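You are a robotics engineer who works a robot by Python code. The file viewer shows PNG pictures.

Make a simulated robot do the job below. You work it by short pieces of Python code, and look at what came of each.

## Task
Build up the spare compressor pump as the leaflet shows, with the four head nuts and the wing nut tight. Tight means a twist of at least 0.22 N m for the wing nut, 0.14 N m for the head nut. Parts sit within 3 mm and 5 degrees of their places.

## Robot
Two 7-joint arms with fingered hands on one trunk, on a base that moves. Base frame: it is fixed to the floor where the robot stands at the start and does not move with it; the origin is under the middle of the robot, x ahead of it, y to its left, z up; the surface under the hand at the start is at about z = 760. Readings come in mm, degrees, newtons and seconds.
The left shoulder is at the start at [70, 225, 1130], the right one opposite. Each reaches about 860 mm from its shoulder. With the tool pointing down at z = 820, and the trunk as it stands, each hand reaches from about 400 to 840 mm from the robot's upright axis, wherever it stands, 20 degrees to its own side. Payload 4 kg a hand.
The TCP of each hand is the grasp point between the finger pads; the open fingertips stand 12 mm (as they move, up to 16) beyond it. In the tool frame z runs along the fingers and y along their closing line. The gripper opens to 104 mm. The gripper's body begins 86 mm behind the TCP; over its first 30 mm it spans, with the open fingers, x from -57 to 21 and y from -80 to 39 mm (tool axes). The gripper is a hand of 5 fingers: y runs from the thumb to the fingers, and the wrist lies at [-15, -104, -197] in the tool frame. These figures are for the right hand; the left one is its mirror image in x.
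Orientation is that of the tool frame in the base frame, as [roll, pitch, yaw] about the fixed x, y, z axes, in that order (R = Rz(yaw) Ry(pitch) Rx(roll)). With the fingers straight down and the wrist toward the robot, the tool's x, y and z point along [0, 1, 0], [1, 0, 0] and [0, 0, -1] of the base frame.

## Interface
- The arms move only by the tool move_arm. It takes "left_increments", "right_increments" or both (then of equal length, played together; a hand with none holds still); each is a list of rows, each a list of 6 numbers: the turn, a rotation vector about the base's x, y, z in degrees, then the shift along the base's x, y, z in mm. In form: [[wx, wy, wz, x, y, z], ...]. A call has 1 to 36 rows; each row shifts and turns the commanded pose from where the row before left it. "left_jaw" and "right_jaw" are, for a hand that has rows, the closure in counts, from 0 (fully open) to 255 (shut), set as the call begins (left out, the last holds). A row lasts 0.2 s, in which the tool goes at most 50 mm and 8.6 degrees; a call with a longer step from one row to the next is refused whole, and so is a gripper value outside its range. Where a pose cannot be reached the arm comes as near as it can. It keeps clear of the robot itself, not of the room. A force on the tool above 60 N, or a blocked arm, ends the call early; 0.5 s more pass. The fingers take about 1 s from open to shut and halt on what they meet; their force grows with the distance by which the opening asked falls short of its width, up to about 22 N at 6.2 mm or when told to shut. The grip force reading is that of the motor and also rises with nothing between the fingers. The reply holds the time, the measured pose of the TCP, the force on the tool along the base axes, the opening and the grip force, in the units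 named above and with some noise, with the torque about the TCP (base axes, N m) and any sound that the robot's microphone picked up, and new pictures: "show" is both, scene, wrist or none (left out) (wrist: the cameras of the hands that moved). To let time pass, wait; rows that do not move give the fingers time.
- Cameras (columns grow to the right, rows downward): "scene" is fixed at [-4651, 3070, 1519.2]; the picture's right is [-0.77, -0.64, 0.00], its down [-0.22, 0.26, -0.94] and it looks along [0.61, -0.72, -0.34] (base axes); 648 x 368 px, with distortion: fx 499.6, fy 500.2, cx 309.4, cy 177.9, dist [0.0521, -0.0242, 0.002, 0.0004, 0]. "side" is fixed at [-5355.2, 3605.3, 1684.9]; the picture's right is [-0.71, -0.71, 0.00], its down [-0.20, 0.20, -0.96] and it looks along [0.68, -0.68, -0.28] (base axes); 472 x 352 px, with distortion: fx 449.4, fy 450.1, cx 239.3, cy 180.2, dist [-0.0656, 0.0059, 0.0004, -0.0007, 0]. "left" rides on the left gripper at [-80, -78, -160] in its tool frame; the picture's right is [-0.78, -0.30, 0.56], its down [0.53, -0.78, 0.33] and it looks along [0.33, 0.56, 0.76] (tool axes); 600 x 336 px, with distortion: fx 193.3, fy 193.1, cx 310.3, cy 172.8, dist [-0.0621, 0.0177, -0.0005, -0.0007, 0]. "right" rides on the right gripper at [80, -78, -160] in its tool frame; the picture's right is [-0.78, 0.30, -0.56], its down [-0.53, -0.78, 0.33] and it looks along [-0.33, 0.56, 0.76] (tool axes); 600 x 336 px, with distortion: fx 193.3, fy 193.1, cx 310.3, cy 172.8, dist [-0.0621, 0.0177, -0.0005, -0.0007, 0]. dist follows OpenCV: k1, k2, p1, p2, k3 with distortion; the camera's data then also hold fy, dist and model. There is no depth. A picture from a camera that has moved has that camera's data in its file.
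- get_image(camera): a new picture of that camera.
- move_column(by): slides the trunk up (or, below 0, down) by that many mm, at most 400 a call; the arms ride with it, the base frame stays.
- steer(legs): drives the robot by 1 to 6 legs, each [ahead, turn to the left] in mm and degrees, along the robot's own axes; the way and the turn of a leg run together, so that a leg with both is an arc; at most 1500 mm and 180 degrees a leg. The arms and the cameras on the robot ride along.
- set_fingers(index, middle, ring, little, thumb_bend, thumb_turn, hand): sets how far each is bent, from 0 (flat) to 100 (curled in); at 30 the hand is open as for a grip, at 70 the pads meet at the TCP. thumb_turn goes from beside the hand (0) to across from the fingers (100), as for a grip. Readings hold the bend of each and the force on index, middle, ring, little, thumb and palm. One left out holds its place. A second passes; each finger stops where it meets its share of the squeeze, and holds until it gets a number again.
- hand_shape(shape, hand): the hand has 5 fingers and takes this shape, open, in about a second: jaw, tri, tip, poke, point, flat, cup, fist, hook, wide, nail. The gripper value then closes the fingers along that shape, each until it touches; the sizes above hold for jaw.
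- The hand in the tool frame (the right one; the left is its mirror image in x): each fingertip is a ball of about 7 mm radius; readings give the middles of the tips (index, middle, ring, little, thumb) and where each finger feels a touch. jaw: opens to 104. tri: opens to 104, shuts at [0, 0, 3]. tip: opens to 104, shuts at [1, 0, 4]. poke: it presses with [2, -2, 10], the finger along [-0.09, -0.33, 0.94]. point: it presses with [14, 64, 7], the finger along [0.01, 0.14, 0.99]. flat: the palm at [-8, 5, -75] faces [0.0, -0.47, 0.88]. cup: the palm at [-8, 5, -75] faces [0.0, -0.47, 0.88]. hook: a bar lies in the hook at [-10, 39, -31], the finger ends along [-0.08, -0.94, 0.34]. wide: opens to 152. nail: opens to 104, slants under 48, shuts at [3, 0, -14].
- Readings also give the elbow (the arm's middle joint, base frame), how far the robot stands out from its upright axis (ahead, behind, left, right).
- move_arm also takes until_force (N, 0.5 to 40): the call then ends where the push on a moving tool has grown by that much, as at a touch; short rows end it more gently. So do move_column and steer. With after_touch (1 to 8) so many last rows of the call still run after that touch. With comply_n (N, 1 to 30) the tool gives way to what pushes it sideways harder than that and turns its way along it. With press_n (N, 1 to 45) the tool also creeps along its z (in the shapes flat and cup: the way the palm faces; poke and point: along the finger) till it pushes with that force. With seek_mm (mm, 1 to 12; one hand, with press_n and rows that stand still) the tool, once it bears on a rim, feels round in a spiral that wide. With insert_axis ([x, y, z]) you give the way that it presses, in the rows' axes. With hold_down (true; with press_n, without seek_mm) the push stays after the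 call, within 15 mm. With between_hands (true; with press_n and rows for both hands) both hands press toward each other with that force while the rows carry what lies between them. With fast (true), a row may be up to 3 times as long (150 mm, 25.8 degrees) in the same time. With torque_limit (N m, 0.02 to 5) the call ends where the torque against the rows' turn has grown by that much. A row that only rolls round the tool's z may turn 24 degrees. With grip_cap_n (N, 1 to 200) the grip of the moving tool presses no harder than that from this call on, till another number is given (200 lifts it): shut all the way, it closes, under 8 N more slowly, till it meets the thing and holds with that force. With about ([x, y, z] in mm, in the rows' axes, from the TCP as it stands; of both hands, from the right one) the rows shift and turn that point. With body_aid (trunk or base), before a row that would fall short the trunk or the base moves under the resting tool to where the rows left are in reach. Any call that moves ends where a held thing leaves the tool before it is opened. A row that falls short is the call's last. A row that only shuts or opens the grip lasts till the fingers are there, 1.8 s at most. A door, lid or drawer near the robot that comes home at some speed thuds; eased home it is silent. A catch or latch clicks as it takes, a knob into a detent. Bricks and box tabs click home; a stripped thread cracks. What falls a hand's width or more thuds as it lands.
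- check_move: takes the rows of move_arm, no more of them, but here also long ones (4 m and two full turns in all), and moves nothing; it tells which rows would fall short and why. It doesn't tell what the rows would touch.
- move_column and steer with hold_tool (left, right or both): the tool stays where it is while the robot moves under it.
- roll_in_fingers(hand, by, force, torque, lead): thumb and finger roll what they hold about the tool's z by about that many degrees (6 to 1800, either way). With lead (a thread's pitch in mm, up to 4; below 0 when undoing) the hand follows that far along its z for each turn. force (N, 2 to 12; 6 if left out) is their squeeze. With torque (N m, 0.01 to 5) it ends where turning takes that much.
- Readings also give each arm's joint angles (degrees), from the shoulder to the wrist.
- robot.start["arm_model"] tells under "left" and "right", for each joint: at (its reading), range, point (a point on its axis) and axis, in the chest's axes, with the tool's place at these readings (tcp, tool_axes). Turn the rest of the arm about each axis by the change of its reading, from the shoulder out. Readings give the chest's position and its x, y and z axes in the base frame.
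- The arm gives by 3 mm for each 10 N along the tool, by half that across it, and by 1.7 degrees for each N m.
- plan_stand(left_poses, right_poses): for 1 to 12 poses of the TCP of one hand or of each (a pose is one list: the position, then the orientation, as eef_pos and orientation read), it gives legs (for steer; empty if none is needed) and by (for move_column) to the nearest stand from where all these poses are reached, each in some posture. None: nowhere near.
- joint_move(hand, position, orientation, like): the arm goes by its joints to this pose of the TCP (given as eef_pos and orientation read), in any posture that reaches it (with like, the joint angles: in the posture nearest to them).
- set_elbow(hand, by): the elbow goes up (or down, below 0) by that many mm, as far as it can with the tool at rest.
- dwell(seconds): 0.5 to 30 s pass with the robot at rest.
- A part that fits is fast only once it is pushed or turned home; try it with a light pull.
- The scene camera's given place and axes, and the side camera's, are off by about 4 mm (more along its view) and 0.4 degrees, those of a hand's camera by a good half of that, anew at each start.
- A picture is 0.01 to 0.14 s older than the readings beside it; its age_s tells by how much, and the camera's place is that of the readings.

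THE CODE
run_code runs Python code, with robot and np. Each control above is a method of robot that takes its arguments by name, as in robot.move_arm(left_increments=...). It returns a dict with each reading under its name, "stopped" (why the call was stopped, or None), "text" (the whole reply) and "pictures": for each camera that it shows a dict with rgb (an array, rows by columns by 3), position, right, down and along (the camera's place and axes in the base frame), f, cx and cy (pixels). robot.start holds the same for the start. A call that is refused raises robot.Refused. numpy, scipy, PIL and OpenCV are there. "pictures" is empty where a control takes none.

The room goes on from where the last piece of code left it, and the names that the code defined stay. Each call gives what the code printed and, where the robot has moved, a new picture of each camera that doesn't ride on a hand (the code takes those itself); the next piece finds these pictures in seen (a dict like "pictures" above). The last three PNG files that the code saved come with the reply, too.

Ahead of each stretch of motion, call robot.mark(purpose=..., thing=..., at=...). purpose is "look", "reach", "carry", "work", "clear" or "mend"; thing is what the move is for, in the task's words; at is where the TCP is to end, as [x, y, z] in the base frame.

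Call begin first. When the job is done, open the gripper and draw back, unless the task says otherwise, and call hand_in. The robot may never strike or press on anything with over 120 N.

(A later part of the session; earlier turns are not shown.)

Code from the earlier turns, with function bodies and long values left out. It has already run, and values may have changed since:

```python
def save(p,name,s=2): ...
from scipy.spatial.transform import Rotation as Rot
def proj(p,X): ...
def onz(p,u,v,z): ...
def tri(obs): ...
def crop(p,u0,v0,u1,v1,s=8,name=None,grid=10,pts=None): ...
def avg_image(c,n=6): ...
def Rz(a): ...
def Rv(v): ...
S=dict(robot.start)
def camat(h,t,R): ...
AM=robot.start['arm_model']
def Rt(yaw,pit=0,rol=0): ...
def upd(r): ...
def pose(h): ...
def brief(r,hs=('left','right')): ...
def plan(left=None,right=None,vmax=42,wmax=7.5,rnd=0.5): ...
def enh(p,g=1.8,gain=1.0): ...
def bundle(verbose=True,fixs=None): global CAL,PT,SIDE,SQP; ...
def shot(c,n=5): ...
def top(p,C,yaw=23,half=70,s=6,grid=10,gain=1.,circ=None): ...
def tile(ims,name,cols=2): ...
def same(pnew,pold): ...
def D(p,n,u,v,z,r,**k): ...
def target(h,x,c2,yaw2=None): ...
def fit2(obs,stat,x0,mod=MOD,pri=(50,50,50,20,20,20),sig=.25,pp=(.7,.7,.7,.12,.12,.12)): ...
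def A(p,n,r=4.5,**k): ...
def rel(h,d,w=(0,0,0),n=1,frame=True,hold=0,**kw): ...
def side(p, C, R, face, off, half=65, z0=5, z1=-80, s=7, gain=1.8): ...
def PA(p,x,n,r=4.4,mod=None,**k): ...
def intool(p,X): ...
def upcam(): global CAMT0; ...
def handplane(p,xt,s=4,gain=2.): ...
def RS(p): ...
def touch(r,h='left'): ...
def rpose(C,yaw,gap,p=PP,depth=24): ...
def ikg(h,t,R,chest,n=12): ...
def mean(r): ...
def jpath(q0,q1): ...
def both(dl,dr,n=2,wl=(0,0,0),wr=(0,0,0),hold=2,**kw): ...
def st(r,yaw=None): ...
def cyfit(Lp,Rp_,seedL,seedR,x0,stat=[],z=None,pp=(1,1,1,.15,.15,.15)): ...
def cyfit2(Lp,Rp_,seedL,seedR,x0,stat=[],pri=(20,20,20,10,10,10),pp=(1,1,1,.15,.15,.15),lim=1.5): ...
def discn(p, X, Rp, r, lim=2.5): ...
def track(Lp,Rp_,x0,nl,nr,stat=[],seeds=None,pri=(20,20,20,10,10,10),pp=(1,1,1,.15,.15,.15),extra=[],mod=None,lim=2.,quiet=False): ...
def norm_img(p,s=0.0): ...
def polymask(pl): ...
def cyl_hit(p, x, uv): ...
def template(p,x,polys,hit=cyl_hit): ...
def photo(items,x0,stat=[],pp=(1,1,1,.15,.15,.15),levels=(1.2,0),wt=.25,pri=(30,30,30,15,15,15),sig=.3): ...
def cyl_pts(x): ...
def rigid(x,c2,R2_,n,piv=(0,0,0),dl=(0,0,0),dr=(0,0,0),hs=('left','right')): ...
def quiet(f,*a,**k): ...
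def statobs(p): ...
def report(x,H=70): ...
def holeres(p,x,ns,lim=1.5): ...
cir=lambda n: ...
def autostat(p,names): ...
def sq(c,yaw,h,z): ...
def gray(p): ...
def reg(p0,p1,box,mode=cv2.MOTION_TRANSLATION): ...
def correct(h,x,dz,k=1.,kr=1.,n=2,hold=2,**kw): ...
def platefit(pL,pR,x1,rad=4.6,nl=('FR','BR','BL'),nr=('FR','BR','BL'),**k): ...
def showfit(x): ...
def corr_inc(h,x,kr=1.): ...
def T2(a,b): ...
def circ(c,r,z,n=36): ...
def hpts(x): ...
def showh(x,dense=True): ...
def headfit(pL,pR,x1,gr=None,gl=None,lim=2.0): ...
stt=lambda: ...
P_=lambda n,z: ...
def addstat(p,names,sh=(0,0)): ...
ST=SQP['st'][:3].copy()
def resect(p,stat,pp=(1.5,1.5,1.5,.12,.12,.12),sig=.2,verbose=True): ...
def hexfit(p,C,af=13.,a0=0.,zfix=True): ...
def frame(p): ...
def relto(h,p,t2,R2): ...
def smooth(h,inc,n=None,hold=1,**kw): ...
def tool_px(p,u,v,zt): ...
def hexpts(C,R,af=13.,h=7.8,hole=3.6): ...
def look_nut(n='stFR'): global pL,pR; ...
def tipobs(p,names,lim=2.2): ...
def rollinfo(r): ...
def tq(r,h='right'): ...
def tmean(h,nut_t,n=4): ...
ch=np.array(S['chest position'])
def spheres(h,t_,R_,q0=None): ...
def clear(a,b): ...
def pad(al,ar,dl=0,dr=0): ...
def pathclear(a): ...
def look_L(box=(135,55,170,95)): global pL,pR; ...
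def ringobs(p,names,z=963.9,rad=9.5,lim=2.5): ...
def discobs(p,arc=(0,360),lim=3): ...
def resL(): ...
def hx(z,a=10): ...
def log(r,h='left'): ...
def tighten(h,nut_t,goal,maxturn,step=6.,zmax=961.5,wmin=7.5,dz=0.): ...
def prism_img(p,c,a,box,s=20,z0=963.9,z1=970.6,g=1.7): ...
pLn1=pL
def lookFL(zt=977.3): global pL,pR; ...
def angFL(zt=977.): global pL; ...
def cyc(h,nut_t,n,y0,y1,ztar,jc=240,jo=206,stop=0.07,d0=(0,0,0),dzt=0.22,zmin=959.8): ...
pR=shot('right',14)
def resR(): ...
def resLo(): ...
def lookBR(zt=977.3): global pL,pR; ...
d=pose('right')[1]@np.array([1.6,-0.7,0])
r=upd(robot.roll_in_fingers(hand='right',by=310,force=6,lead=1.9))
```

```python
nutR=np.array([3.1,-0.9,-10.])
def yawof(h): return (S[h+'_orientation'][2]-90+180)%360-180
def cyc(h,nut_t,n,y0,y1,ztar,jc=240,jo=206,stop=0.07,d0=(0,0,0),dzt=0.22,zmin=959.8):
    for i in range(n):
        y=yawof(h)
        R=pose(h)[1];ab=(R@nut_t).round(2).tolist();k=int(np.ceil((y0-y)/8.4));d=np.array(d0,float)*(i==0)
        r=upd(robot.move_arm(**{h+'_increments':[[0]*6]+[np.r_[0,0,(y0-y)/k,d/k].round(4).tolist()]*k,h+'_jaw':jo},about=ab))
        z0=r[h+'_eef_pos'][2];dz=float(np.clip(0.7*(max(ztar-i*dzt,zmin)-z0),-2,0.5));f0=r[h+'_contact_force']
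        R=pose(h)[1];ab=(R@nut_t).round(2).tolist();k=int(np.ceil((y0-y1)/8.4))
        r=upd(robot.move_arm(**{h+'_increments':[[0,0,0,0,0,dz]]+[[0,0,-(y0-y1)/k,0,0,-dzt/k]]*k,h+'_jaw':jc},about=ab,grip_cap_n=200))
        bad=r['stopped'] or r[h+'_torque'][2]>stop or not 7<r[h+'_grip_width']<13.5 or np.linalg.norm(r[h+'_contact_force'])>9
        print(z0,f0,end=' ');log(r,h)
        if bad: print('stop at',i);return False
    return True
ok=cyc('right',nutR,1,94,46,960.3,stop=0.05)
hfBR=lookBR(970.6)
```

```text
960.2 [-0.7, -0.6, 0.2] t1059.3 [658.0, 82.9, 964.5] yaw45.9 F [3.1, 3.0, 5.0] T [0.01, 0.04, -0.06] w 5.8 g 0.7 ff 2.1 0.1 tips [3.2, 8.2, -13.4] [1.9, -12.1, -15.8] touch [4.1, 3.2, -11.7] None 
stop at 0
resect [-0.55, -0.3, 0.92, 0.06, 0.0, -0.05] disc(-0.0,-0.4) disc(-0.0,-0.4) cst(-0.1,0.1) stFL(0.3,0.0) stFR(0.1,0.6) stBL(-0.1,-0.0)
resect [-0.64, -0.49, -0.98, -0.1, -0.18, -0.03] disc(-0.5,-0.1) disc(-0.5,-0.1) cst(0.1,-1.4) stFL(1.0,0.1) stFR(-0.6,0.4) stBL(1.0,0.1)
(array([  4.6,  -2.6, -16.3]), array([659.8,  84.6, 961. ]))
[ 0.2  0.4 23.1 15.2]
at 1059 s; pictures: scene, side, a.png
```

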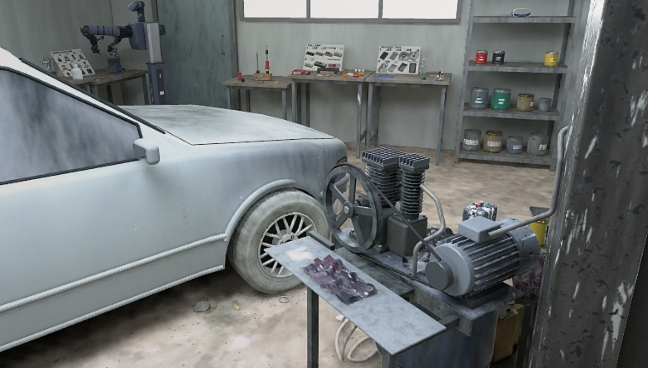

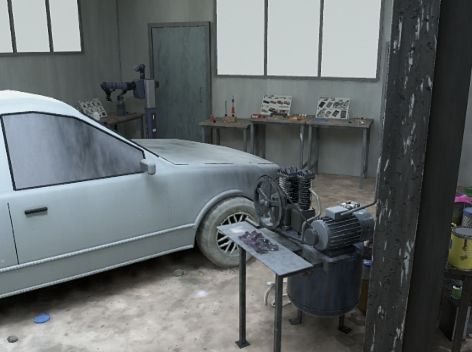

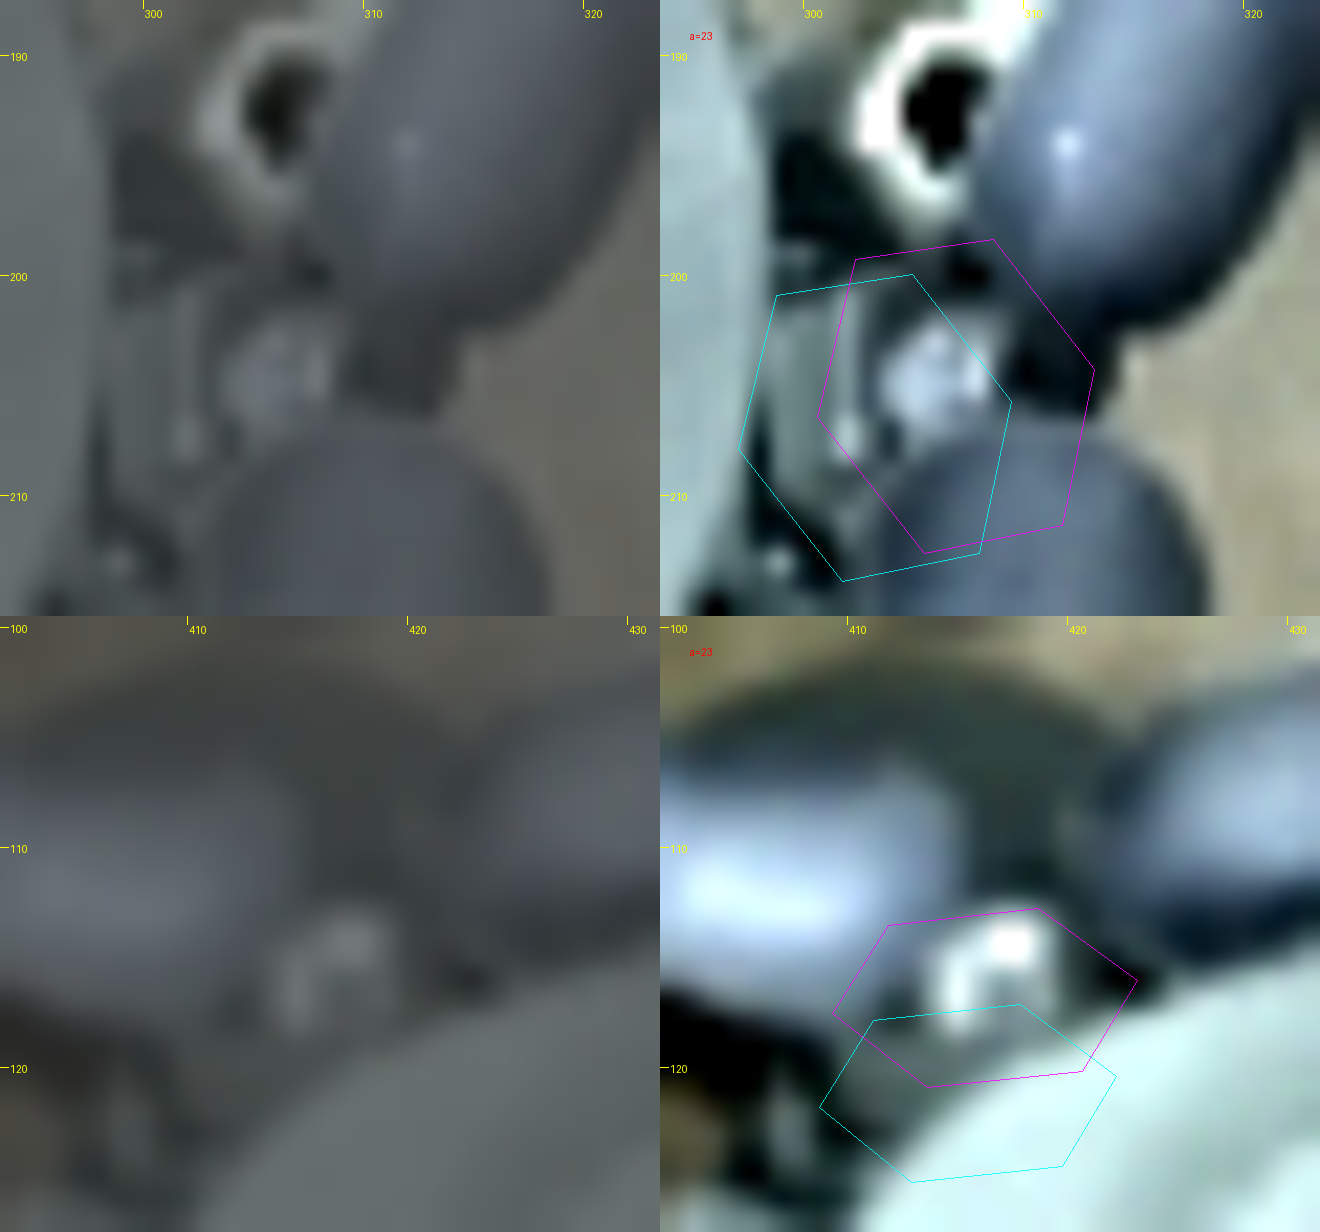

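```python
pLs2=shot('left',24);resect(pLs2,discobs(pLs2)*2+tipobs(pLs2,['cst','stFL','stFR','stBL'],lim=3))
u=np.array([np.cos(np.radians(24)),np.sin(np.radians(24)),0])
pts=[PT['ring']+u*s for s in (0,40,80,120,160)]
q=proj(pLs2,PT['ring']);print(q)
tile([crop(enh(pLs2,1.3,1.1),285,130,360,175,20,pts=pts)],'a.png')
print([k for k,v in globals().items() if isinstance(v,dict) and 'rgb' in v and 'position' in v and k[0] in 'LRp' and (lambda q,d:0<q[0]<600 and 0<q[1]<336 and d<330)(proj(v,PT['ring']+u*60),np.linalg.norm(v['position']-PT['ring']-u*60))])
```

```text
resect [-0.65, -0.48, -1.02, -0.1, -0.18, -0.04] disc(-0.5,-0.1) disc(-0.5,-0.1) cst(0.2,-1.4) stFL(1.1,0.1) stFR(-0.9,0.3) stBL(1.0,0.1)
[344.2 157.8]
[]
at 1059 s; pictures: a.png
```

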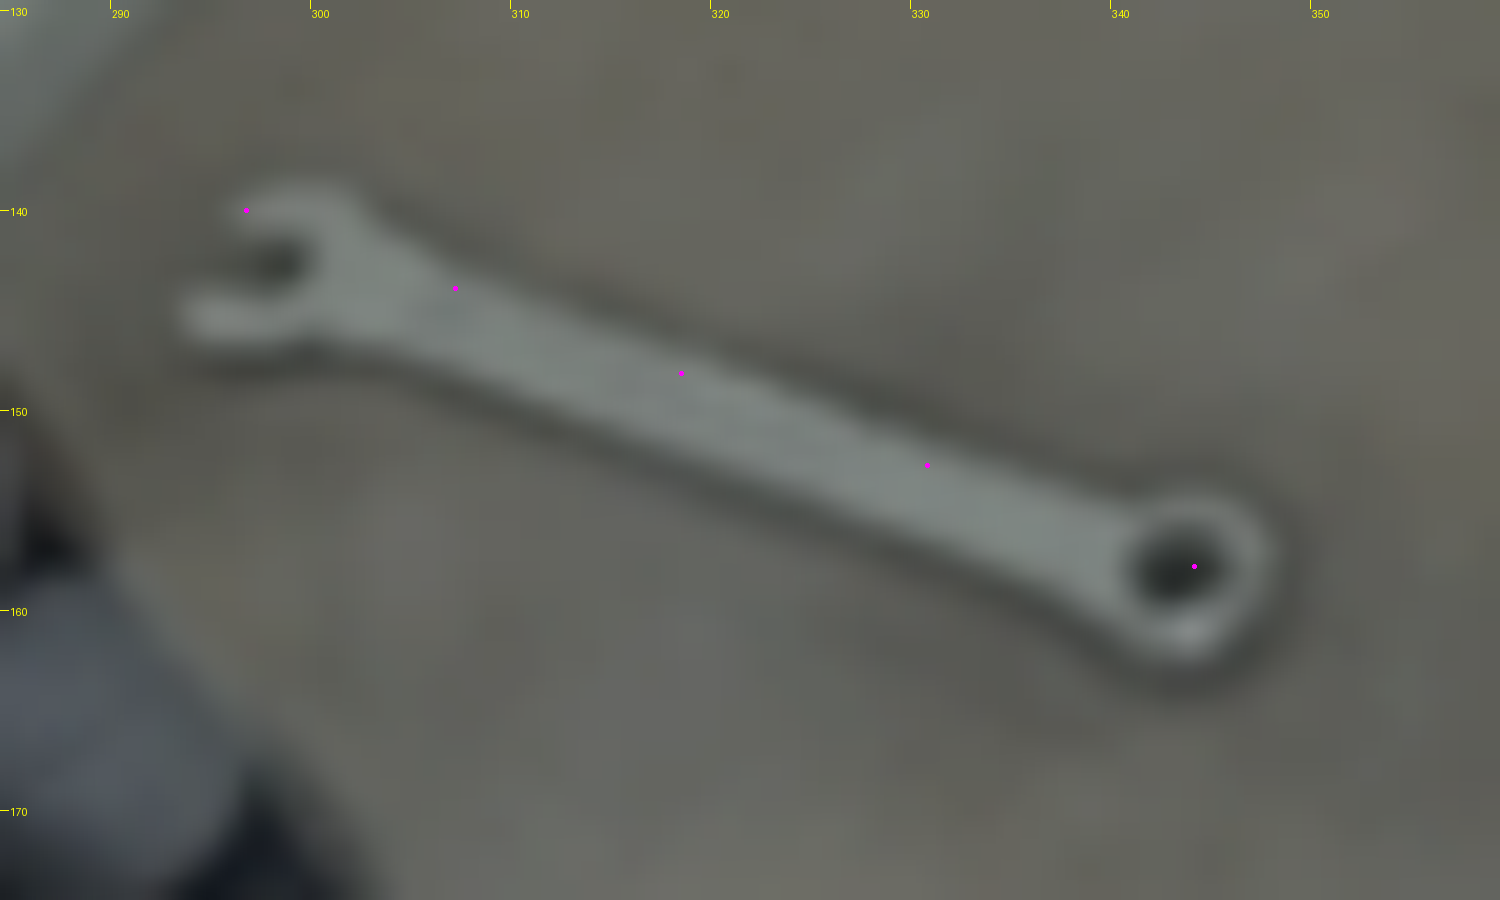

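```python
Cs=PT['ring']+u*75
ims=[]
for p,z in ((pLs2,766.),(pLn1,766.),(pR,766.)):
    ims.append(top(enh(p,1.3,1.1),[Cs[0],Cs[1],z],yaw=24,half=100,s=4,grid=20).crop((240,0,560,800)))
tile(ims,'a.png',3)
X,e=tri([(pLs2,343.5,157.9),(pLn1,296.3,73.3)]);print(X,e)
X,e=tri([(pLs2,343.5,157.9),(pLn1,296.3,73.3),(pR,306.6,192.5)]);print(X,e)
print(tri([(pLs2,294.3,145.3),(pLn1,299.3,22.5)]),tri([(pLs2,296.5,140.2),(pLn1,307.5,16.5)]))
```

```text
[810.8 118.8 769. ] [[0.1, 0.1], [0.0, -0.3]]
[810.6 119.3 768.7] [[-0.0, 0.4], [-0.1, -0.0], [0.4, 0.2]]
(array([948.1, 197. , 765.3]), [[-0.1, -0.2], [0.0, 0.3]]) (array([962.6, 182.7, 763.5]), [[0.0, 0.1], [-0.0, -0.1]])
at 1059 s; pictures: a.png
```

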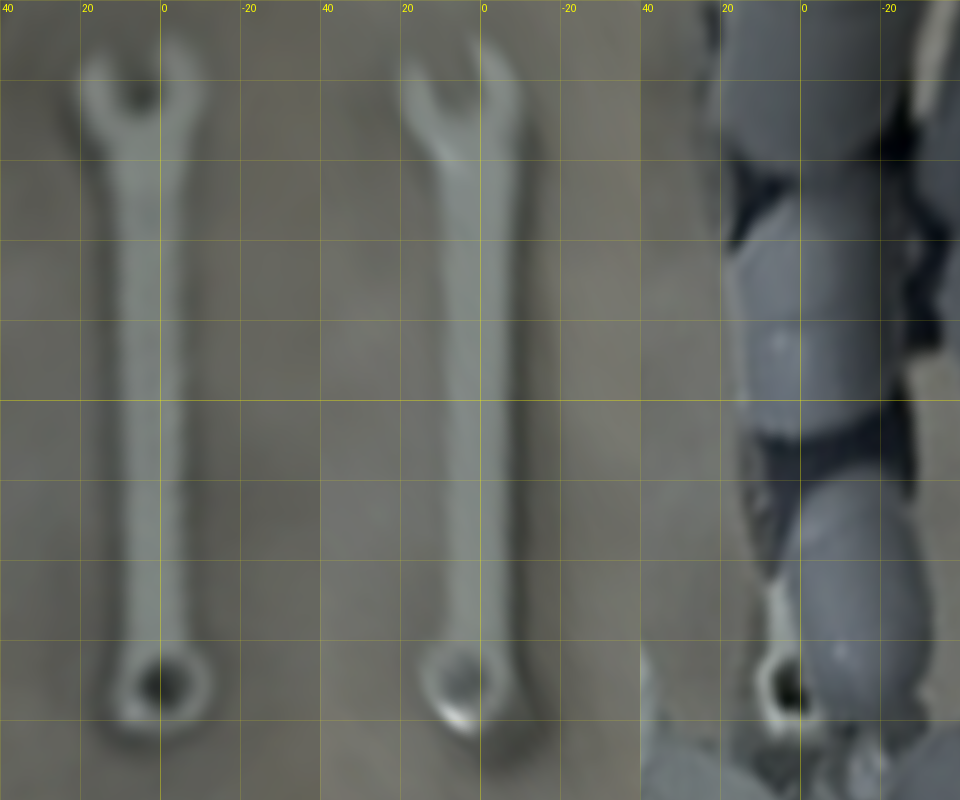

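```python
pRs2=shot('right',12);resect(pRs2,discobs(pRs2)*2+tipobs(pRs2,['cst','stFL','stFR','stBL'],lim=3))
save(enh(pRs2,1.3,1.1),'b.png',2);save(enh(pLs2,1.3,1.1),'c.png',2)
print({k:(np.round(AM['left'][k],1).tolist()) for k in AM['left']})
print(ch,S['chest position'],S['stands out'])
```

```text
resect [-0.55, -0.3, 0.92, 0.06, 0.0, -0.05] disc(-0.0,-0.4) disc(-0.0,-0.4) cst(-0.1,0.1) stFL(0.3,0.0) stFR(0.1,0.6) stBL(-0.1,-0.0)
Traceback (most recent call last):
  File "code240", line 3, in <module>
    print({k:(np.round(AM['left'][k],1).tolist()) for k in AM['left']})
              ~~~~~~~~^^^^^^^^^^^^^^^^^
numpy._core._exceptions._UFuncOutputCastingError: Cannot cast ufunc 'multiply' output from dtype('float64') to dtype('bool') with casting rule 'same_kind'
at 1059 s; pictures: b.png, c.png
```

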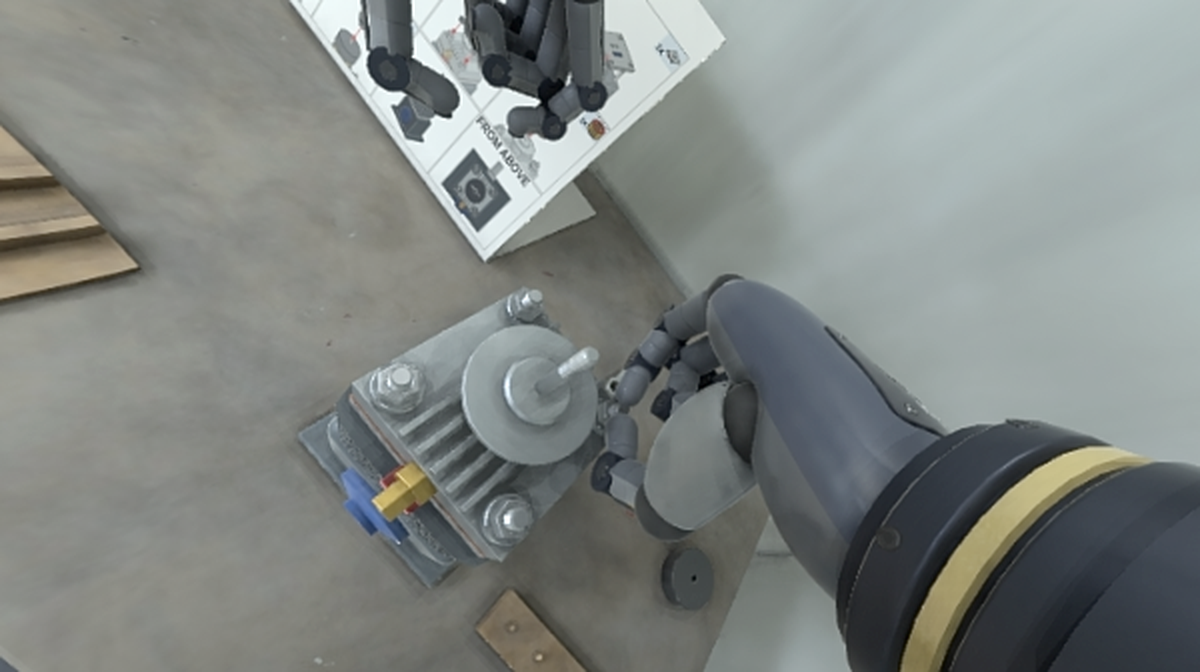

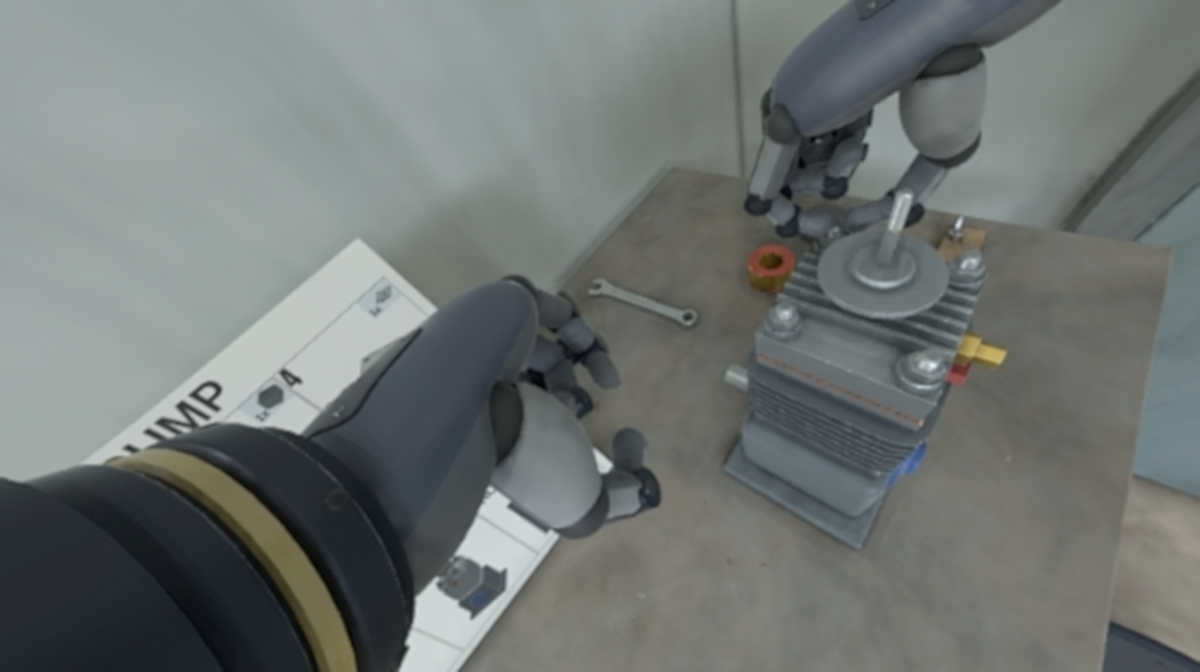

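```python
LT,e=tri([(pRs2,362.5,19.5),(pLs2,179.3,119.2)]);print('top right',LT,e)
LB=onz(pRs2,243,130.5,762.6);print('bottom right',LB,'foot',onz(pRs2,298,107,762))
print('bench back edge',onz(pLs2,336,84,762),onz(pLs2,281,143,762),onz(pRs2,295,83,762),onz(pRs2,345,147,762))
print(AM['left']['range'],ch,S['chest position'],S['stands out'])
el_=np.array([-np.sin(np.radians(23.1)),np.cos(np.radians(23.1)),0])
LEAF=np.array([LB+(LT-LB)*a+el_*b for a in np.linspace(0,1,16) for b in np.linspace(0,400,22)])
PUMP=(np.array([[ST[0],ST[1],z] for z in (800,860,920)]+[[ST[0],ST[1],965],[ST[0],ST[1],1020]]),np.array([70,68,66,52,10]))
u=np.array([np.cos(np.radians(24.3)),np.sin(np.radians(24.3)),0]);RG=np.array([810.7,119.1,769.])
def test(h,t,R,chest=None,q0=None):
    global ch
    c0=ch.copy()
    if chest is not None: ch=np.array(chest,float)
    s=spheres(h,np.array(t,float),R,q0);ch=c0
    return 'margin %.0f leaf %.0f pump %.0f elbow %s'%(s[2],clear(s,(LEAF,np.zeros(len(LEAF)))),clear(s,PUMP),s[0][6].round())
for L_ in (35,55,75):
    t=RG+u*L_;t[2]=756
    for rol in (0,-15,-30):
        for dch in ((0,0,0),(0,0,-150),(60,0,-150)):
            print(L_,rol,dch,test('left',t,Rt(-65.7)@Rv([0,rol,0]),ch+dch))
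```

```text
top right [ 842.6  341.2 1025.5] [[-0.1, 0.0], [-0.0, -0.1]]
bottom right [707.7 285.9 762.6] foot [883.9 357.  762. ]
bench back edge [1108.6  -53.9  762. ] [990.7 224.9 762. ] [906.5 441.9 762. ] [1010.7  223.5  762. ]
[[-66.0, 170.0], [-23.0, 147.0], [-147.0, 147.0], [2.0, 144.0], [-164.0, 164.0], [-115.0, 115.0], [-172.0, 172.0]] [ 101.4    0.1 1219.7] [101.9, 0.2, 1221.4] [619.0, 270.0, 604.0, 357.0]
35 0 (0, 0, 0) margin -45 leaf 43 pump 43 elbow [ 475.  227. 1089.]
35 0 (0, 0, -150) margin -9 leaf 43 pump 31 elbow [ 496.  230. 1010.]
35 0 (60, 0, -150) margin 49 leaf 31 pump 50 elbow [ 531.  351. 1008.]
35 -15 (0, 0, 0) margin -81 leaf 28 pump 59 elbow [ 476.  236. 1092.]
35 -15 (0, 0, -150) margin -47 leaf 24 pump 42 elbow [ 496.  239. 1009.]
35 -15 (60, 0, -150) margin 7 leaf 23 pump 46 elbow [ 554.  245. 1001.]
35 -30 (0, 0, 0) margin -118 leaf 15 pump 66 elbow [ 476.  244. 1092.]
35 -30 (0, 0, -150) margin -84 leaf 16 pump 50 elbow [ 494.  248. 1004.]
35 -30 (60, 0, -150) margin -37 leaf 11 pump 50 elbow [553. 249. 998.]
55 0 (0, 0, 0) margin -59 leaf 39 pump 51 elbow [ 476.  230. 1091.]
55 0 (0, 0, -150) margin -24 leaf 39 pump 36 elbow [ 496.  233. 1011.]
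55 0 (60, 0, -150) margin 40 leaf 23 pump 70 elbow [536. 329. 995.]
55 -15 (0, 0, 0) margin -95 leaf 20 pump 64 elbow [ 477.  239. 1095.]
55 -15 (0, 0, -150) margin -61 leaf 19 pump 47 elbow [ 496.  242. 1010.]
55 -15 (60, 0, -150) margin -15 leaf 20 pump 48 elbow [ 555.  244. 1006.]
55 -30 (0, 0, 0) margin -132 leaf 16 pump 71 elbow [ 476.  247. 1095.]
55 -30 (0, 0, -150) margin -98 leaf 8 pump 56 elbow [ 494.  251. 1006.]
55 -30 (60, 0, -150) margin -52 leaf 3 pump 54 elbow [ 553.  253. 1000.]
75 0 (0, 0, 0) margin -73 leaf 35 pump 59 elbow [ 477.  233. 1093.]
75 0 (0, 0, -150) margin -38 leaf 31 pump 41 elbow [ 496.  236. 1012.]
75 0 (60, 0, -150) margin 27 leaf 20 pump 76 elbow [545. 295. 991.]
75 -15 (0, 0, 0) margin -109 leaf 16 pump 69 elbow [ 478.  241. 1097.]
75 -15 (0, 0, -150) margin -76 leaf 15 pump 53 elbow [ 496.  245. 1011.]
75 -15 (60, 0, -150) margin -29 leaf 18 pump 52 elbow [ 555.  248. 1007.]
75 -30 (0, 0, 0) margin -146 leaf 11 pump 77 elbow [ 477.  249. 1097.]
75 -30 (0, 0, -150) margin -113 leaf -2 pump 62 elbow [ 495.  254. 1007.]
75 -30 (60, 0, -150) margin -67 leaf -2 pump 59 elbow [ 553.  256. 1002.]
at 1059 s; pictures: none, as the robot has not moved
```

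```python
for L_ in (55,75):
    t=RG+u*L_;t[2]=756
    for rol in (0,10,20,30):
        for dch in ((0,0,0),(0,0,-150),(0,0,-250)):
            print('L',L_,rol,dch,test('left',t,Rt(-65.7)@Rv([0,rol,0]),ch+dch))
t=RG+u*70;t[2]=756
for rol in (0,-15,-30):
    for dch in ((0,0,-200),(100,0,-200),(150,60,-200)):
        print('R',rol,dch,test('right',t,Rt(114.3)@Rv([0,rol,0]),ch+dch))
print('nuts, left hand, L=70')
for n,phis in(('stBL',(100,70,40)),('stFL',(160,130,100,70)),('stBR',(45,20,0,-20)),('stFR',(-10,-30))):
    for ph in phis:
        t=PT[n]+70*np.array([np.cos(np.radians(ph)),np.sin(np.radians(ph)),0]);t[2]=958
        print(n,ph,[test('left',t,Rt(ph-90),ch+d_)[:32] for d_ in((0,0,0),(0,0,-150),(60,0,-150))])
```

```text
L 55 0 (0, 0, 0) margin -59 leaf 39 pump 51 elbow [ 476.  230. 1091.]
L 55 0 (0, 0, -150) margin -24 leaf 39 pump 36 elbow [ 496.  233. 1011.]
L 55 0 (0, 0, -250) margin -15 leaf 38 pump 25 elbow [502. 234. 961.]
L 55 10 (0, 0, 0) margin -36 leaf 47 pump 38 elbow [ 474.  225. 1087.]
L 55 10 (0, 0, -150) margin 13 leaf 47 pump 37 elbow [ 494.  248. 1001.]
L 55 10 (0, 0, -250) margin 27 leaf 47 pump 45 elbow [495. 285. 938.]
L 55 20 (0, 0, 0) margin -14 leaf 61 pump 19 elbow [ 471.  219. 1081.]
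L 55 20 (0, 0, -150) margin 41 leaf 61 pump 19 elbow [ 482.  318. 1007.]
L 55 20 (0, 0, -250) margin 46 leaf 61 pump 19 elbow [483. 334. 969.]
L 55 30 (0, 0, 0) margin 19 leaf 76 pump -1 elbow [ 456.  245. 1053.]
L 55 30 (0, 0, -150) margin 47 leaf 76 pump -1 elbow [ 475.  343. 1016.]
L 55 30 (0, 0, -250) margin 50 leaf 76 pump -1 elbow [472. 359. 949.]
L 75 0 (0, 0, 0) margin -73 leaf 35 pump 59 elbow [ 477.  233. 1093.]
L 75 0 (0, 0, -150) margin -38 leaf 31 pump 41 elbow [ 496.  236. 1012.]
L 75 0 (0, 0, -250) margin -30 leaf 28 pump 30 elbow [501. 237. 961.]
L 75 10 (0, 0, 0) margin -50 leaf 42 pump 45 elbow [ 475.  228. 1089.]
L 75 10 (0, 0, -150) margin -13 leaf 42 pump 32 elbow [ 496.  231. 1010.]
L 75 10 (0, 0, -250) margin -5 leaf 42 pump 22 elbow [502. 232. 961.]
L 75 20 (0, 0, 0) margin -29 leaf 52 pump 31 elbow [ 472.  222. 1083.]
L 75 20 (0, 0, -150) margin 28 leaf 52 pump 39 elbow [488. 287. 997.]
L 75 20 (0, 0, -250) margin 37 leaf 51 pump 39 elbow [490. 312. 950.]
L 75 30 (0, 0, 0) margin -11 leaf 64 pump 17 elbow [ 468.  217. 1074.]
L 75 30 (0, 0, -150) margin 44 leaf 64 pump 19 elbow [ 482.  325. 1019.]
L 75 30 (0, 0, -250) margin 48 leaf 64 pump 19 elbow [479. 345. 958.]
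R 0 (0, 0, -200) margin -137 leaf 146 pump 53 elbow [ 479. -108.  990.]
R 0 (100, 0, -200) margin -63 leaf 146 pump 63 elbow [573. -95. 988.]
R 0 (150, 60, -200) margin -9 leaf 146 pump 51 elbow [630. -52. 986.]
R -15 (0, 0, -200) margin -98 leaf 141 pump 48 elbow [ 479. -109.  984.]
R -15 (100, 0, -200) margin -23 leaf 141 pump 61 elbow [573. -95. 984.]
R -15 (150, 60, -200) margin 26 leaf 141 pump 108 elbow [ 648. -163.  968.]
R -30 (0, 0, -200) margin -62 leaf 137 pump 46 elbow [ 478. -110.  975.]
R -30 (100, 0, -200) margin 16 leaf 137 pump 86 elbow [ 590. -167.  955.]
R -30 (150, 60, -200) margin 36 leaf 137 pump 86 elbow [ 644. -221.  974.]
nuts, left hand, L=70
stBL 100 ['margin 22 leaf 158 pump 35 elbow', 'margin 23 leaf 158 pump 35 elbow', 'margin 11 leaf 158 pump 35 elbow']
stBL 70 ['margin 33 leaf 136 pump 41 elbow', 'margin 34 leaf 136 pump 41 elbow', 'margin 21 leaf 136 pump 41 elbow']
stBL 40 ['margin 49 leaf 137 pump 33 elbow', 'margin 50 leaf 137 pump 33 elbow', 'margin 36 leaf 137 pump 33 elbow']
stFL 160 ['margin 1 leaf 279 pump 41 elbow ', 'margin 18 leaf 279 pump 41 elbow', 'margin 11 leaf 279 pump 41 elbow']
stFL 130 ['margin 11 leaf 246 pump 33 elbow', 'margin 12 leaf 246 pump 33 elbow', 'margin 1 leaf 246 pump 33 elbow ']
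stFL 100 ['margin 10 leaf 215 pump 17 elbow', 'margin 11 leaf 215 pump 17 elbow', 'margin 0 leaf 215 pump 17 elbow ']
stFL 70 ['margin 20 leaf 193 pump -3 elbow', 'margin 21 leaf 193 pump -3 elbow', 'margin 9 leaf 193 pump -3 elbow ']
stBR 45 ['margin 52 leaf 172 pump 15 elbow', 'margin 48 leaf 172 pump 15 elbow', 'margin 38 leaf 172 pump 15 elbow']
stBR 20 ['margin 47 leaf 178 pump 30 elbow', 'margin 49 leaf 178 pump 30 elbow', 'margin 46 leaf 178 pump 30 elbow']
stBR 0 ['margin 48 leaf 176 pump 39 elbow', 'margin 37 leaf 176 pump 39 elbow', 'margin 43 leaf 172 pump 39 elbow']
stBR -20 ['margin 32 leaf 191 pump 41 elbow', 'margin 21 leaf 188 pump 41 elbow', 'margin 30 leaf 175 pump 41 elbow']
stFR -10 ['margin 42 leaf 227 pump -10 elbo', 'margin 38 leaf 224 pump -10 elbo', 'margin 43 leaf 213 pump -10 elbo']
stFR -30 ['margin 39 leaf 242 pump 4 elbow ', 'margin 25 leaf 234 pump 4 elbow ', 'margin 34 leaf 217 pump 4 elbow ']
at 1059 s; pictures: none, as the robot has not moved
```

```python
e1=onz(pLs2,585,124,762);e2=onz(pLs2,555,310,762);print(e1,e2)
d=(e2-e1)[:2];d/=np.linalg.norm(d);nrm=np.array([d[1],-d[0]]);print('edge dir',np.degrees(np.arctan2(d[1],d[0])),'dist from axis',(e1[:2]-[101.2,-1.7])@nrm)
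t=RG+u*76;t[2]=756
o=Rot.from_matrix(Rt(-65.7)).as_euler('xyz',degrees=True)
print(robot.plan_stand(left_poses=[np.r_[t,o].tolist()])['text'])
ps=avg_image('scene',12);pd=avg_image('side',12)
q=proj(ps,np.array([400,0,500.]));q2=proj(pd,np.array([400,0,500.]));print(q,q2)
q=q.astype(int);q2=q2.astype(int)
tile([crop(enh(ps,1.4,1.1),q[0]-50,q[1]-55,q[0]+50,q[1]+45,8,pts=[e1,e2,[e1[0],e1[1],0]]),crop(enh(pd,1.4,1.1),q2[0]-50,q2[1]-55,q2[0]+50,q2[1]+45,8,pts=[e1,e2,[e1[0],e1[1],0]])],'a.png')
```

```text
[ 566.5 -288.1  762. ] [417.3  50.2 762. ]
edge dir 113.79382250092505 dist from axis 310.1681185861121
legs: [[225.0, 0.0]]
by: -100.0
[140.5  94.4] [136.4 133.5]
at 1059 s; pictures: scene, side, a.png
```

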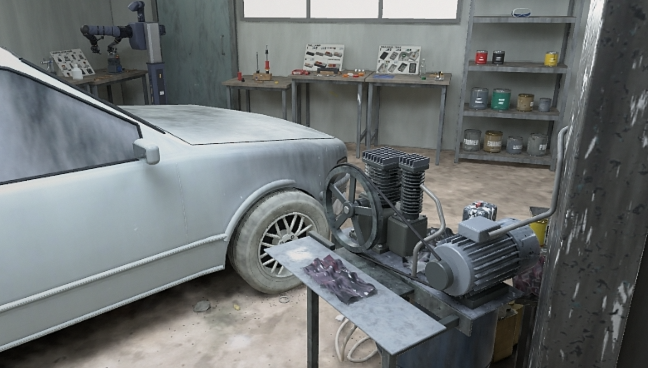

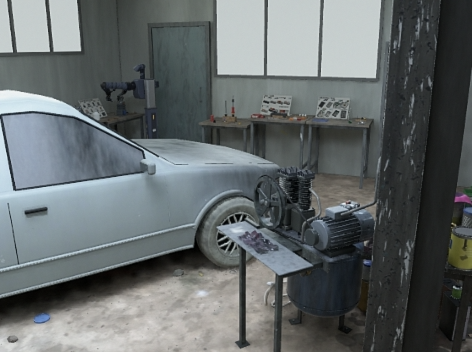

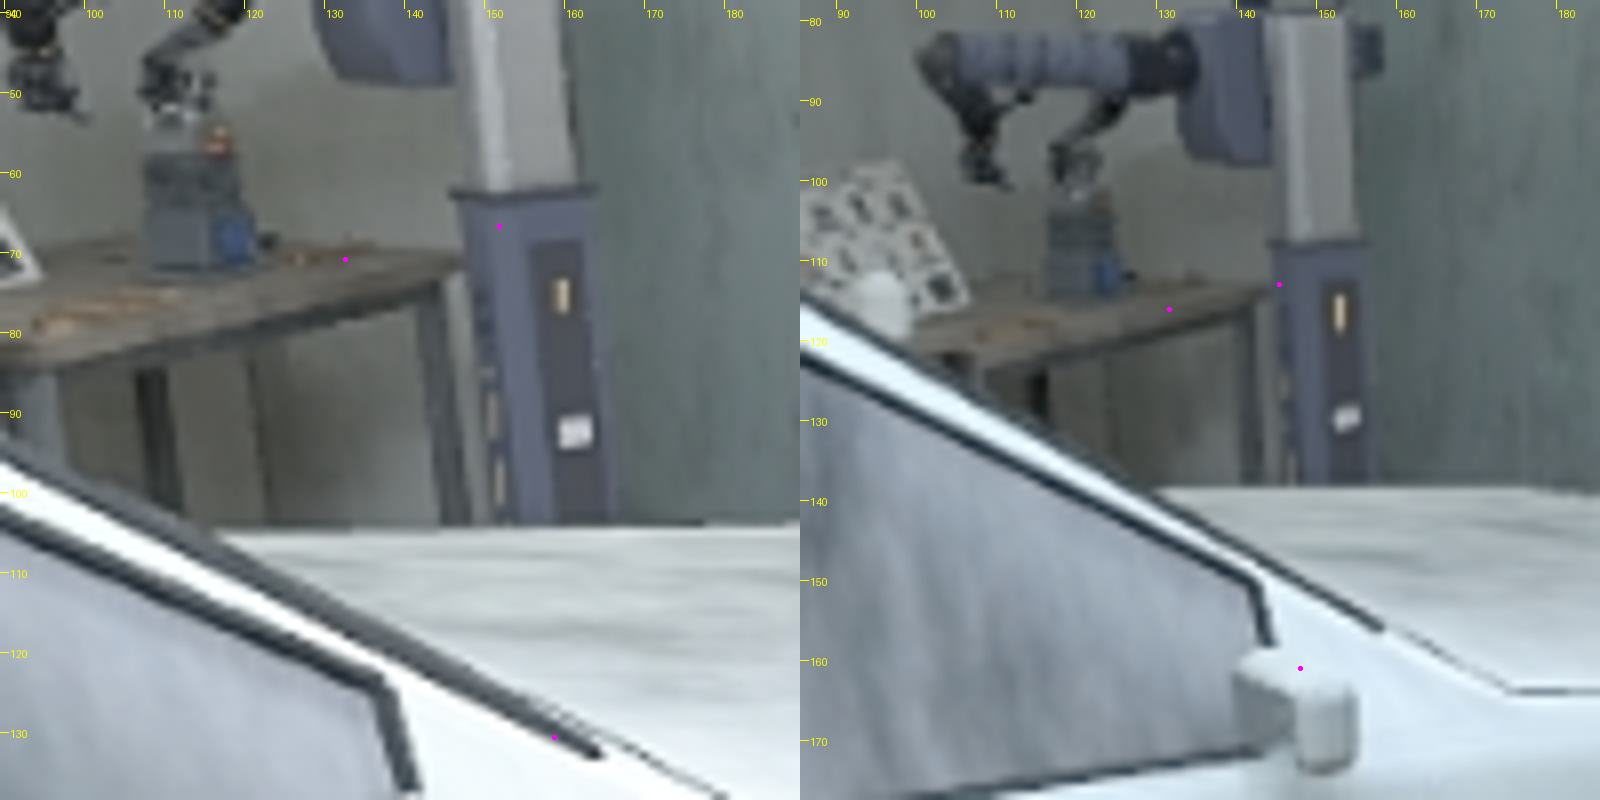

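```python
def test2(h,t,R,st):
    # st=(x,y,heading,chest z)
    global ch
    c0=ch.copy();Q=Rz(st[2]);c=np.array([st[0],st[1],st[3]]);ch=np.zeros(3)
    s=spheres(h,Q.T@(np.array(t,float)-c),Q.T@R);ch=c0
    P=(s[0]@Q.T+c,s[1])
    return 'm%.0f leaf%.0f pump%.0f'%(s[2],clear(P,(LEAF,np.zeros(len(LEAF)))),clear(P,PUMP)),P,s[3]
STS=[(126,-3,-12,1090),(126,-3,-16,1090),(126,-4,-16,1130)]
t=RG+u*76;t[2]=756
print('pick',[test2('left',t,Rt(-65.7),s)[0] for s in STS],test2('left',t,Rt(-65.7),STS[0])[1][0][6])
for n,phis in(('stBL',(100,70,40)),('stFL',(175,160,130,100)),('stBR',(45,20,0,-30))):
    for ph in phis:
        t=PT[n]+76*np.array([np.cos(np.radians(ph)),np.sin(np.radians(ph)),0]);t[2]=958
        print(n,ph,[test2('left',t,Rt(ph-90),s)[0] for s in STS])
for nm,t,ys in(('filt',(799,-1,775),(0,25,50)),('lid',(816,-102,770),(-20,0,25)),('wn',(698,-180,765),(30,120,-60)),('top',(612,103,1015),(-40,0,40,80,120))):
    for y in ys: print(nm,y,[test2('right',t,Rt(y),s)[0] for s in STS])
```

```text
pick ['m30 leaf21 pump85', 'm39 leaf17 pump91', 'm32 leaf21 pump88'] [ 551.7  295.4 1025.6]
stBL 100 ['m8 leaf156 pump41', 'm5 leaf156 pump41', 'm4 leaf156 pump41']
stBL 70 ['m19 leaf132 pump46', 'm17 leaf132 pump46', 'm16 leaf132 pump46']
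stBL 40 ['m35 leaf132 pump39', 'm32 leaf132 pump39', 'm31 leaf132 pump39']
stFL 175 ['m0 leaf299 pump47', 'm0 leaf299 pump47', 'm-8 leaf299 pump47']
stFL 160 ['m4 leaf283 pump46', 'm2 leaf283 pump46', 'm0 leaf283 pump46']
stFL 130 ['m-17 leaf247 pump39', 'm-29 leaf247 pump39', 'm-37 leaf247 pump39']
stFL 100 ['m-14 leaf213 pump23', 'm-25 leaf213 pump23', 'm-33 leaf213 pump23']
stBR 45 ['m36 leaf166 pump20', 'm33 leaf166 pump20', 'm32 leaf166 pump20']
stBR 20 ['m51 leaf174 pump36', 'm47 leaf174 pump36', 'm46 leaf174 pump36']
stBR 0 ['m42 leaf171 pump45', 'm43 leaf170 pump45', 'm44 leaf172 pump45']
stBR -30 ['m28 leaf185 pump45', 'm28 leaf180 pump45', 'm34 leaf187 pump45']
filt 0 ['m13 leaf214 pump19', 'm5 leaf214 pump19', 'm2 leaf214 pump19']
filt 25 ['m17 leaf257 pump12', 'm9 leaf257 pump12', 'm6 leaf257 pump12']
filt 50 ['m13 leaf261 pump43', 'm0 leaf261 pump43', 'm-7 leaf261 pump43']
lid -20 ['m20 leaf286 pump91', 'm12 leaf286 pump91', 'm9 leaf286 pump91']
lid 0 ['m25 leaf308 pump84', 'm18 leaf308 pump84', 'm15 leaf308 pump84']
lid 25 ['m27 leaf349 pump100', 'm19 leaf349 pump100', 'm17 leaf349 pump100']
wn 30 ['m54 leaf426 pump160', 'm49 leaf426 pump160', 'm47 leaf426 pump160']
wn 120 ['m22 leaf404 pump165', 'm-3 leaf404 pump165', 'm-10 leaf404 pump165']
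wn -60 ['m24 leaf357 pump92', 'm24 leaf357 pump92', 'm24 leaf357 pump92']
top -40 ['m-6 leaf277 pump-5', 'm-25 leaf277 pump-5', 'm-26 leaf277 pump-5']
top 0 ['m12 leaf262 pump-5', 'm7 leaf262 pump-5', 'm7 leaf262 pump-5']
top 40 ['m21 leaf253 pump-6', 'm17 leaf253 pump-6', 'm17 leaf253 pump-6']
top 80 ['m21 leaf256 pump-6', 'm15 leaf256 pump-6', 'm16 leaf256 pump-6']
top 120 ['m8 leaf257 pump-6', 'm1 leaf257 pump-6', 'm2 leaf257 pump-6']
at 1059 s; pictures: none, as the robot has not moved
```

```python
for s in [(136,-2,0,1040),(146,-2,0,1040),(156,-2,0,1040),(156,-2,0,1070),(136,-3,-5,1040)]:
    out=[]
    for L_,rol in((72,0),(72,6)):
        t=RG+u*L_;t[2]=756;a_=test2('left',t,Rt(-65.7)@Rv([0,rol,0]),s);out.append(a_[0]+' el%s'%a_[1][0][6].round())
    for ph in (185,170,155,140,125,80):
        t=PT['stFL']+72*np.array([np.cos(np.radians(ph)),np.sin(np.radians(ph)),0]);t[2]=958
        out.append(test2('left',t,Rt(ph-90),s)[0].split()[0])
    print(s,out)
tile([crop(enh(ps,1.4,1.1),220,65,460,175,5)],'a.png')
```

```text
(136, -2, 0, 1040) ['m-5 leaf30 pump40 el[533. 237. 996.]', 'm28 leaf30 pump66 el[523. 293. 978.]', 'm5', 'm12', 'm15', 'm10', 'm7', 'm12']
(146, -2, 0, 1040) ['m17 leaf25 pump56 el[538. 268. 984.]', 'm36 leaf27 pump71 el[528. 316. 988.]', 'm4', 'm11', 'm13', 'm8', 'm5', 'm10']
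(156, -2, 0, 1040) ['m29 leaf20 pump76 el[542. 300. 980.]', 'm42 leaf24 pump71 el[534. 333. 996.]', 'm3', 'm10', 'm12', 'm6', 'm3', 'm8']
(156, -2, 0, 1070) ['m24 leaf22 pump72 el[542. 288. 998.]', 'm39 leaf26 pump71 el[532. 324. 996.]', 'm1', 'm7', 'm9', 'm4', 'm1', 'm6']
(136, -3, -5, 1040) ['m28 leaf21 pump73 el[541. 294. 983.]', 'm41 leaf25 pump71 el[533. 328. 996.]', 'm2', 'm9', 'm11', 'm6', 'm3', 'm8']
at 1059 s; pictures: a.png
```

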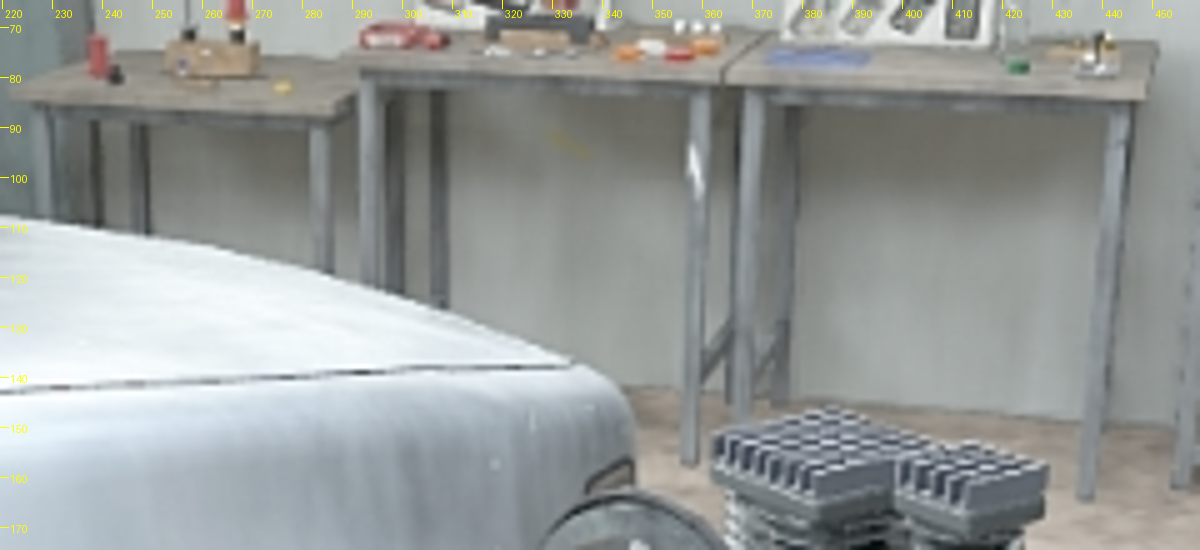

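```python
t0=pose('right')[0]
tRo=np.array([768,-108,992.]);RRo=Rt(52,18,18)
c_=camat('right',tRo,RRo);print(c_['position'].round(),[(n,proj(c_,PT[n]).round().tolist()) for n in('stFL','stBL','stBR','stFR','cst','ring')],proj(c_,RG+u*75).round())
wr=[((t0[0]+4,t0[1]-4,1002),Rt(48)),((715,0,1010),Rt(50,8,8)),(tRo,RRo)]
wl=[((705,215,1005),Rt(-38,2,-8)),((805,145,1010),Rt(-65.7))]
ar=[[0]*6]+plan(right=wr,vmax=36,rnd=.4)['right_increments'];al=plan(left=wl,vmax=36,rnd=.5)['left_increments']
a=pad(al,ar,dl=2);print(len(al),len(ar));print(robot.check_move(**a)['text'].split('\n')[0]);print(pathclear(a))
for k in np.linspace(0,1,4):
    print(test2('left',np.array([805+58,145,1010-180*k]),Rt(-65.7),(160,-2,0,1220-180*k))[0],test2('right',tRo,RRo,(160,-2,0,1220-180*k))[0])
```

```text
[ 666. -192. 1135.] [('stFL', [88.0, 83.0]), ('stBL', [153.0, 83.0]), ('stBR', [174.0, 107.0]), ('stFR', [108.0, 112.0]), ('cst', [125.0, 52.0]), ('ring', [254.0, 184.0])] [276. 173.]
10 11
every row is in reach
[(93, 68, -19), (93, 68, -12), (95, 68, 3), (108, 69, 25), (124, 70, 50), (140, 75, 78), (155, 82, 104), (166, 90, 132), (176, 100, 159), (177, 113, 178), (173, 124, 186), (169, 129, 186)]
m44 leaf138 pump183 m54 leaf403 pump192
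m44 leaf102 pump141 m56 leaf403 pump192
m44 leaf66 pump107 m55 leaf403 pump192
m44 leaf42 pump87 m50 leaf403 pump192
at 1059 s; pictures: scene, side
```

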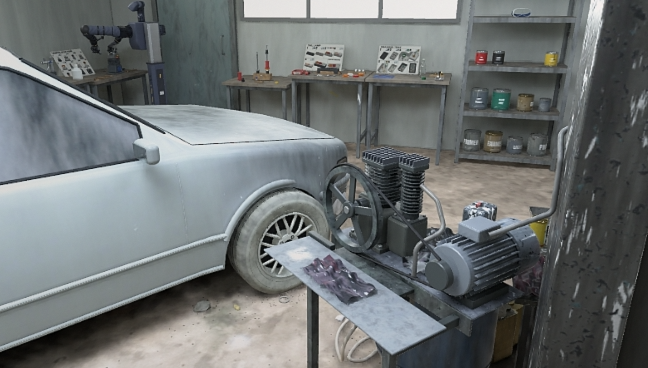

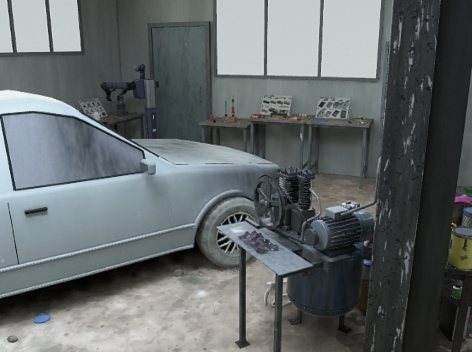

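```python
robot.mark(purpose='reach',thing='spanner',at=[877,149,757])
wr=[((t0[0]+4,t0[1]-4,1002),Rt(48)),((688,-10,1008),Rt(50,8,8)),(tRo-[58,0,0],RRo)]
ar=[[0]*6]+plan(right=wr,vmax=36,rnd=.4)['right_increments']
a=pad(al,ar,dl=2);print(pathclear(a))
r=upd(robot.move_arm(**a,left_jaw=193,right_jaw=200));brief(r)
r=upd(robot.steer(legs=[[58,0]]));brief(r);print(r['robot x, y, heading'],r['chest position'])
pR=shot('right',8);pL=shot('left',8)
save(enh(pR,1.3,1.1),'b.png',2);save(enh(pL,1.3,1.1),'c.png',2)
```

```text
[(93, 68, -19), (93, 68, -11), (96, 68, 4), (114, 69, 22), (134, 70, 45), (156, 75, 71), (177, 82, 98), (194, 90, 128), (200, 100, 147), (195, 113, 155), (186, 124, 155), (184, 129, 155)]
t 1064.0 stopped None
  left [805.3, 144.8, 1008.2] [179.9, 0.2, 24.4] F [0.8, 0.3, -0.6] T [0.02, -0.03, 0.0] w 24.5 g 0.0 ff [0.0, 0.0, 0.1, 0.0, 0.0, 0.1]
  right [709.1, -107.3, 988.0] [161.4, -16.9, 147.8] F [0.3, 0.8, -0.5] T [-0.01, -0.01, 0.0] w 21.7 g 0.1 ff [0.0, 0.0, 0.0, 0.0, 0.1, 0.1]
t 1065.5 stopped None
  left [867.8, 142.6, 1004.4] [-180.0, 0.6, 24.6] F [0.3, 0.4, -0.8] T [0.03, 0.05, -0.03] w 24.5 g 0.1 ff [0.0, 0.1, 0.0, 0.0, 0.0, 0.0]
  right [771.6, -107.6, 985.1] [161.6, -17.2, 147.6] F [1.0, -0.2, 0.1] T [0.01, 0.03, 0.03] w 21.7 g 0.1 ff [0.1, 0.0, 0.0, 0.0, 0.1, 0.0]
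[161.3, -1.6, 0.1] [165.3, -0.8, 1222.8]
at 1066 s; pictures: scene, side, b.png, c.png
```

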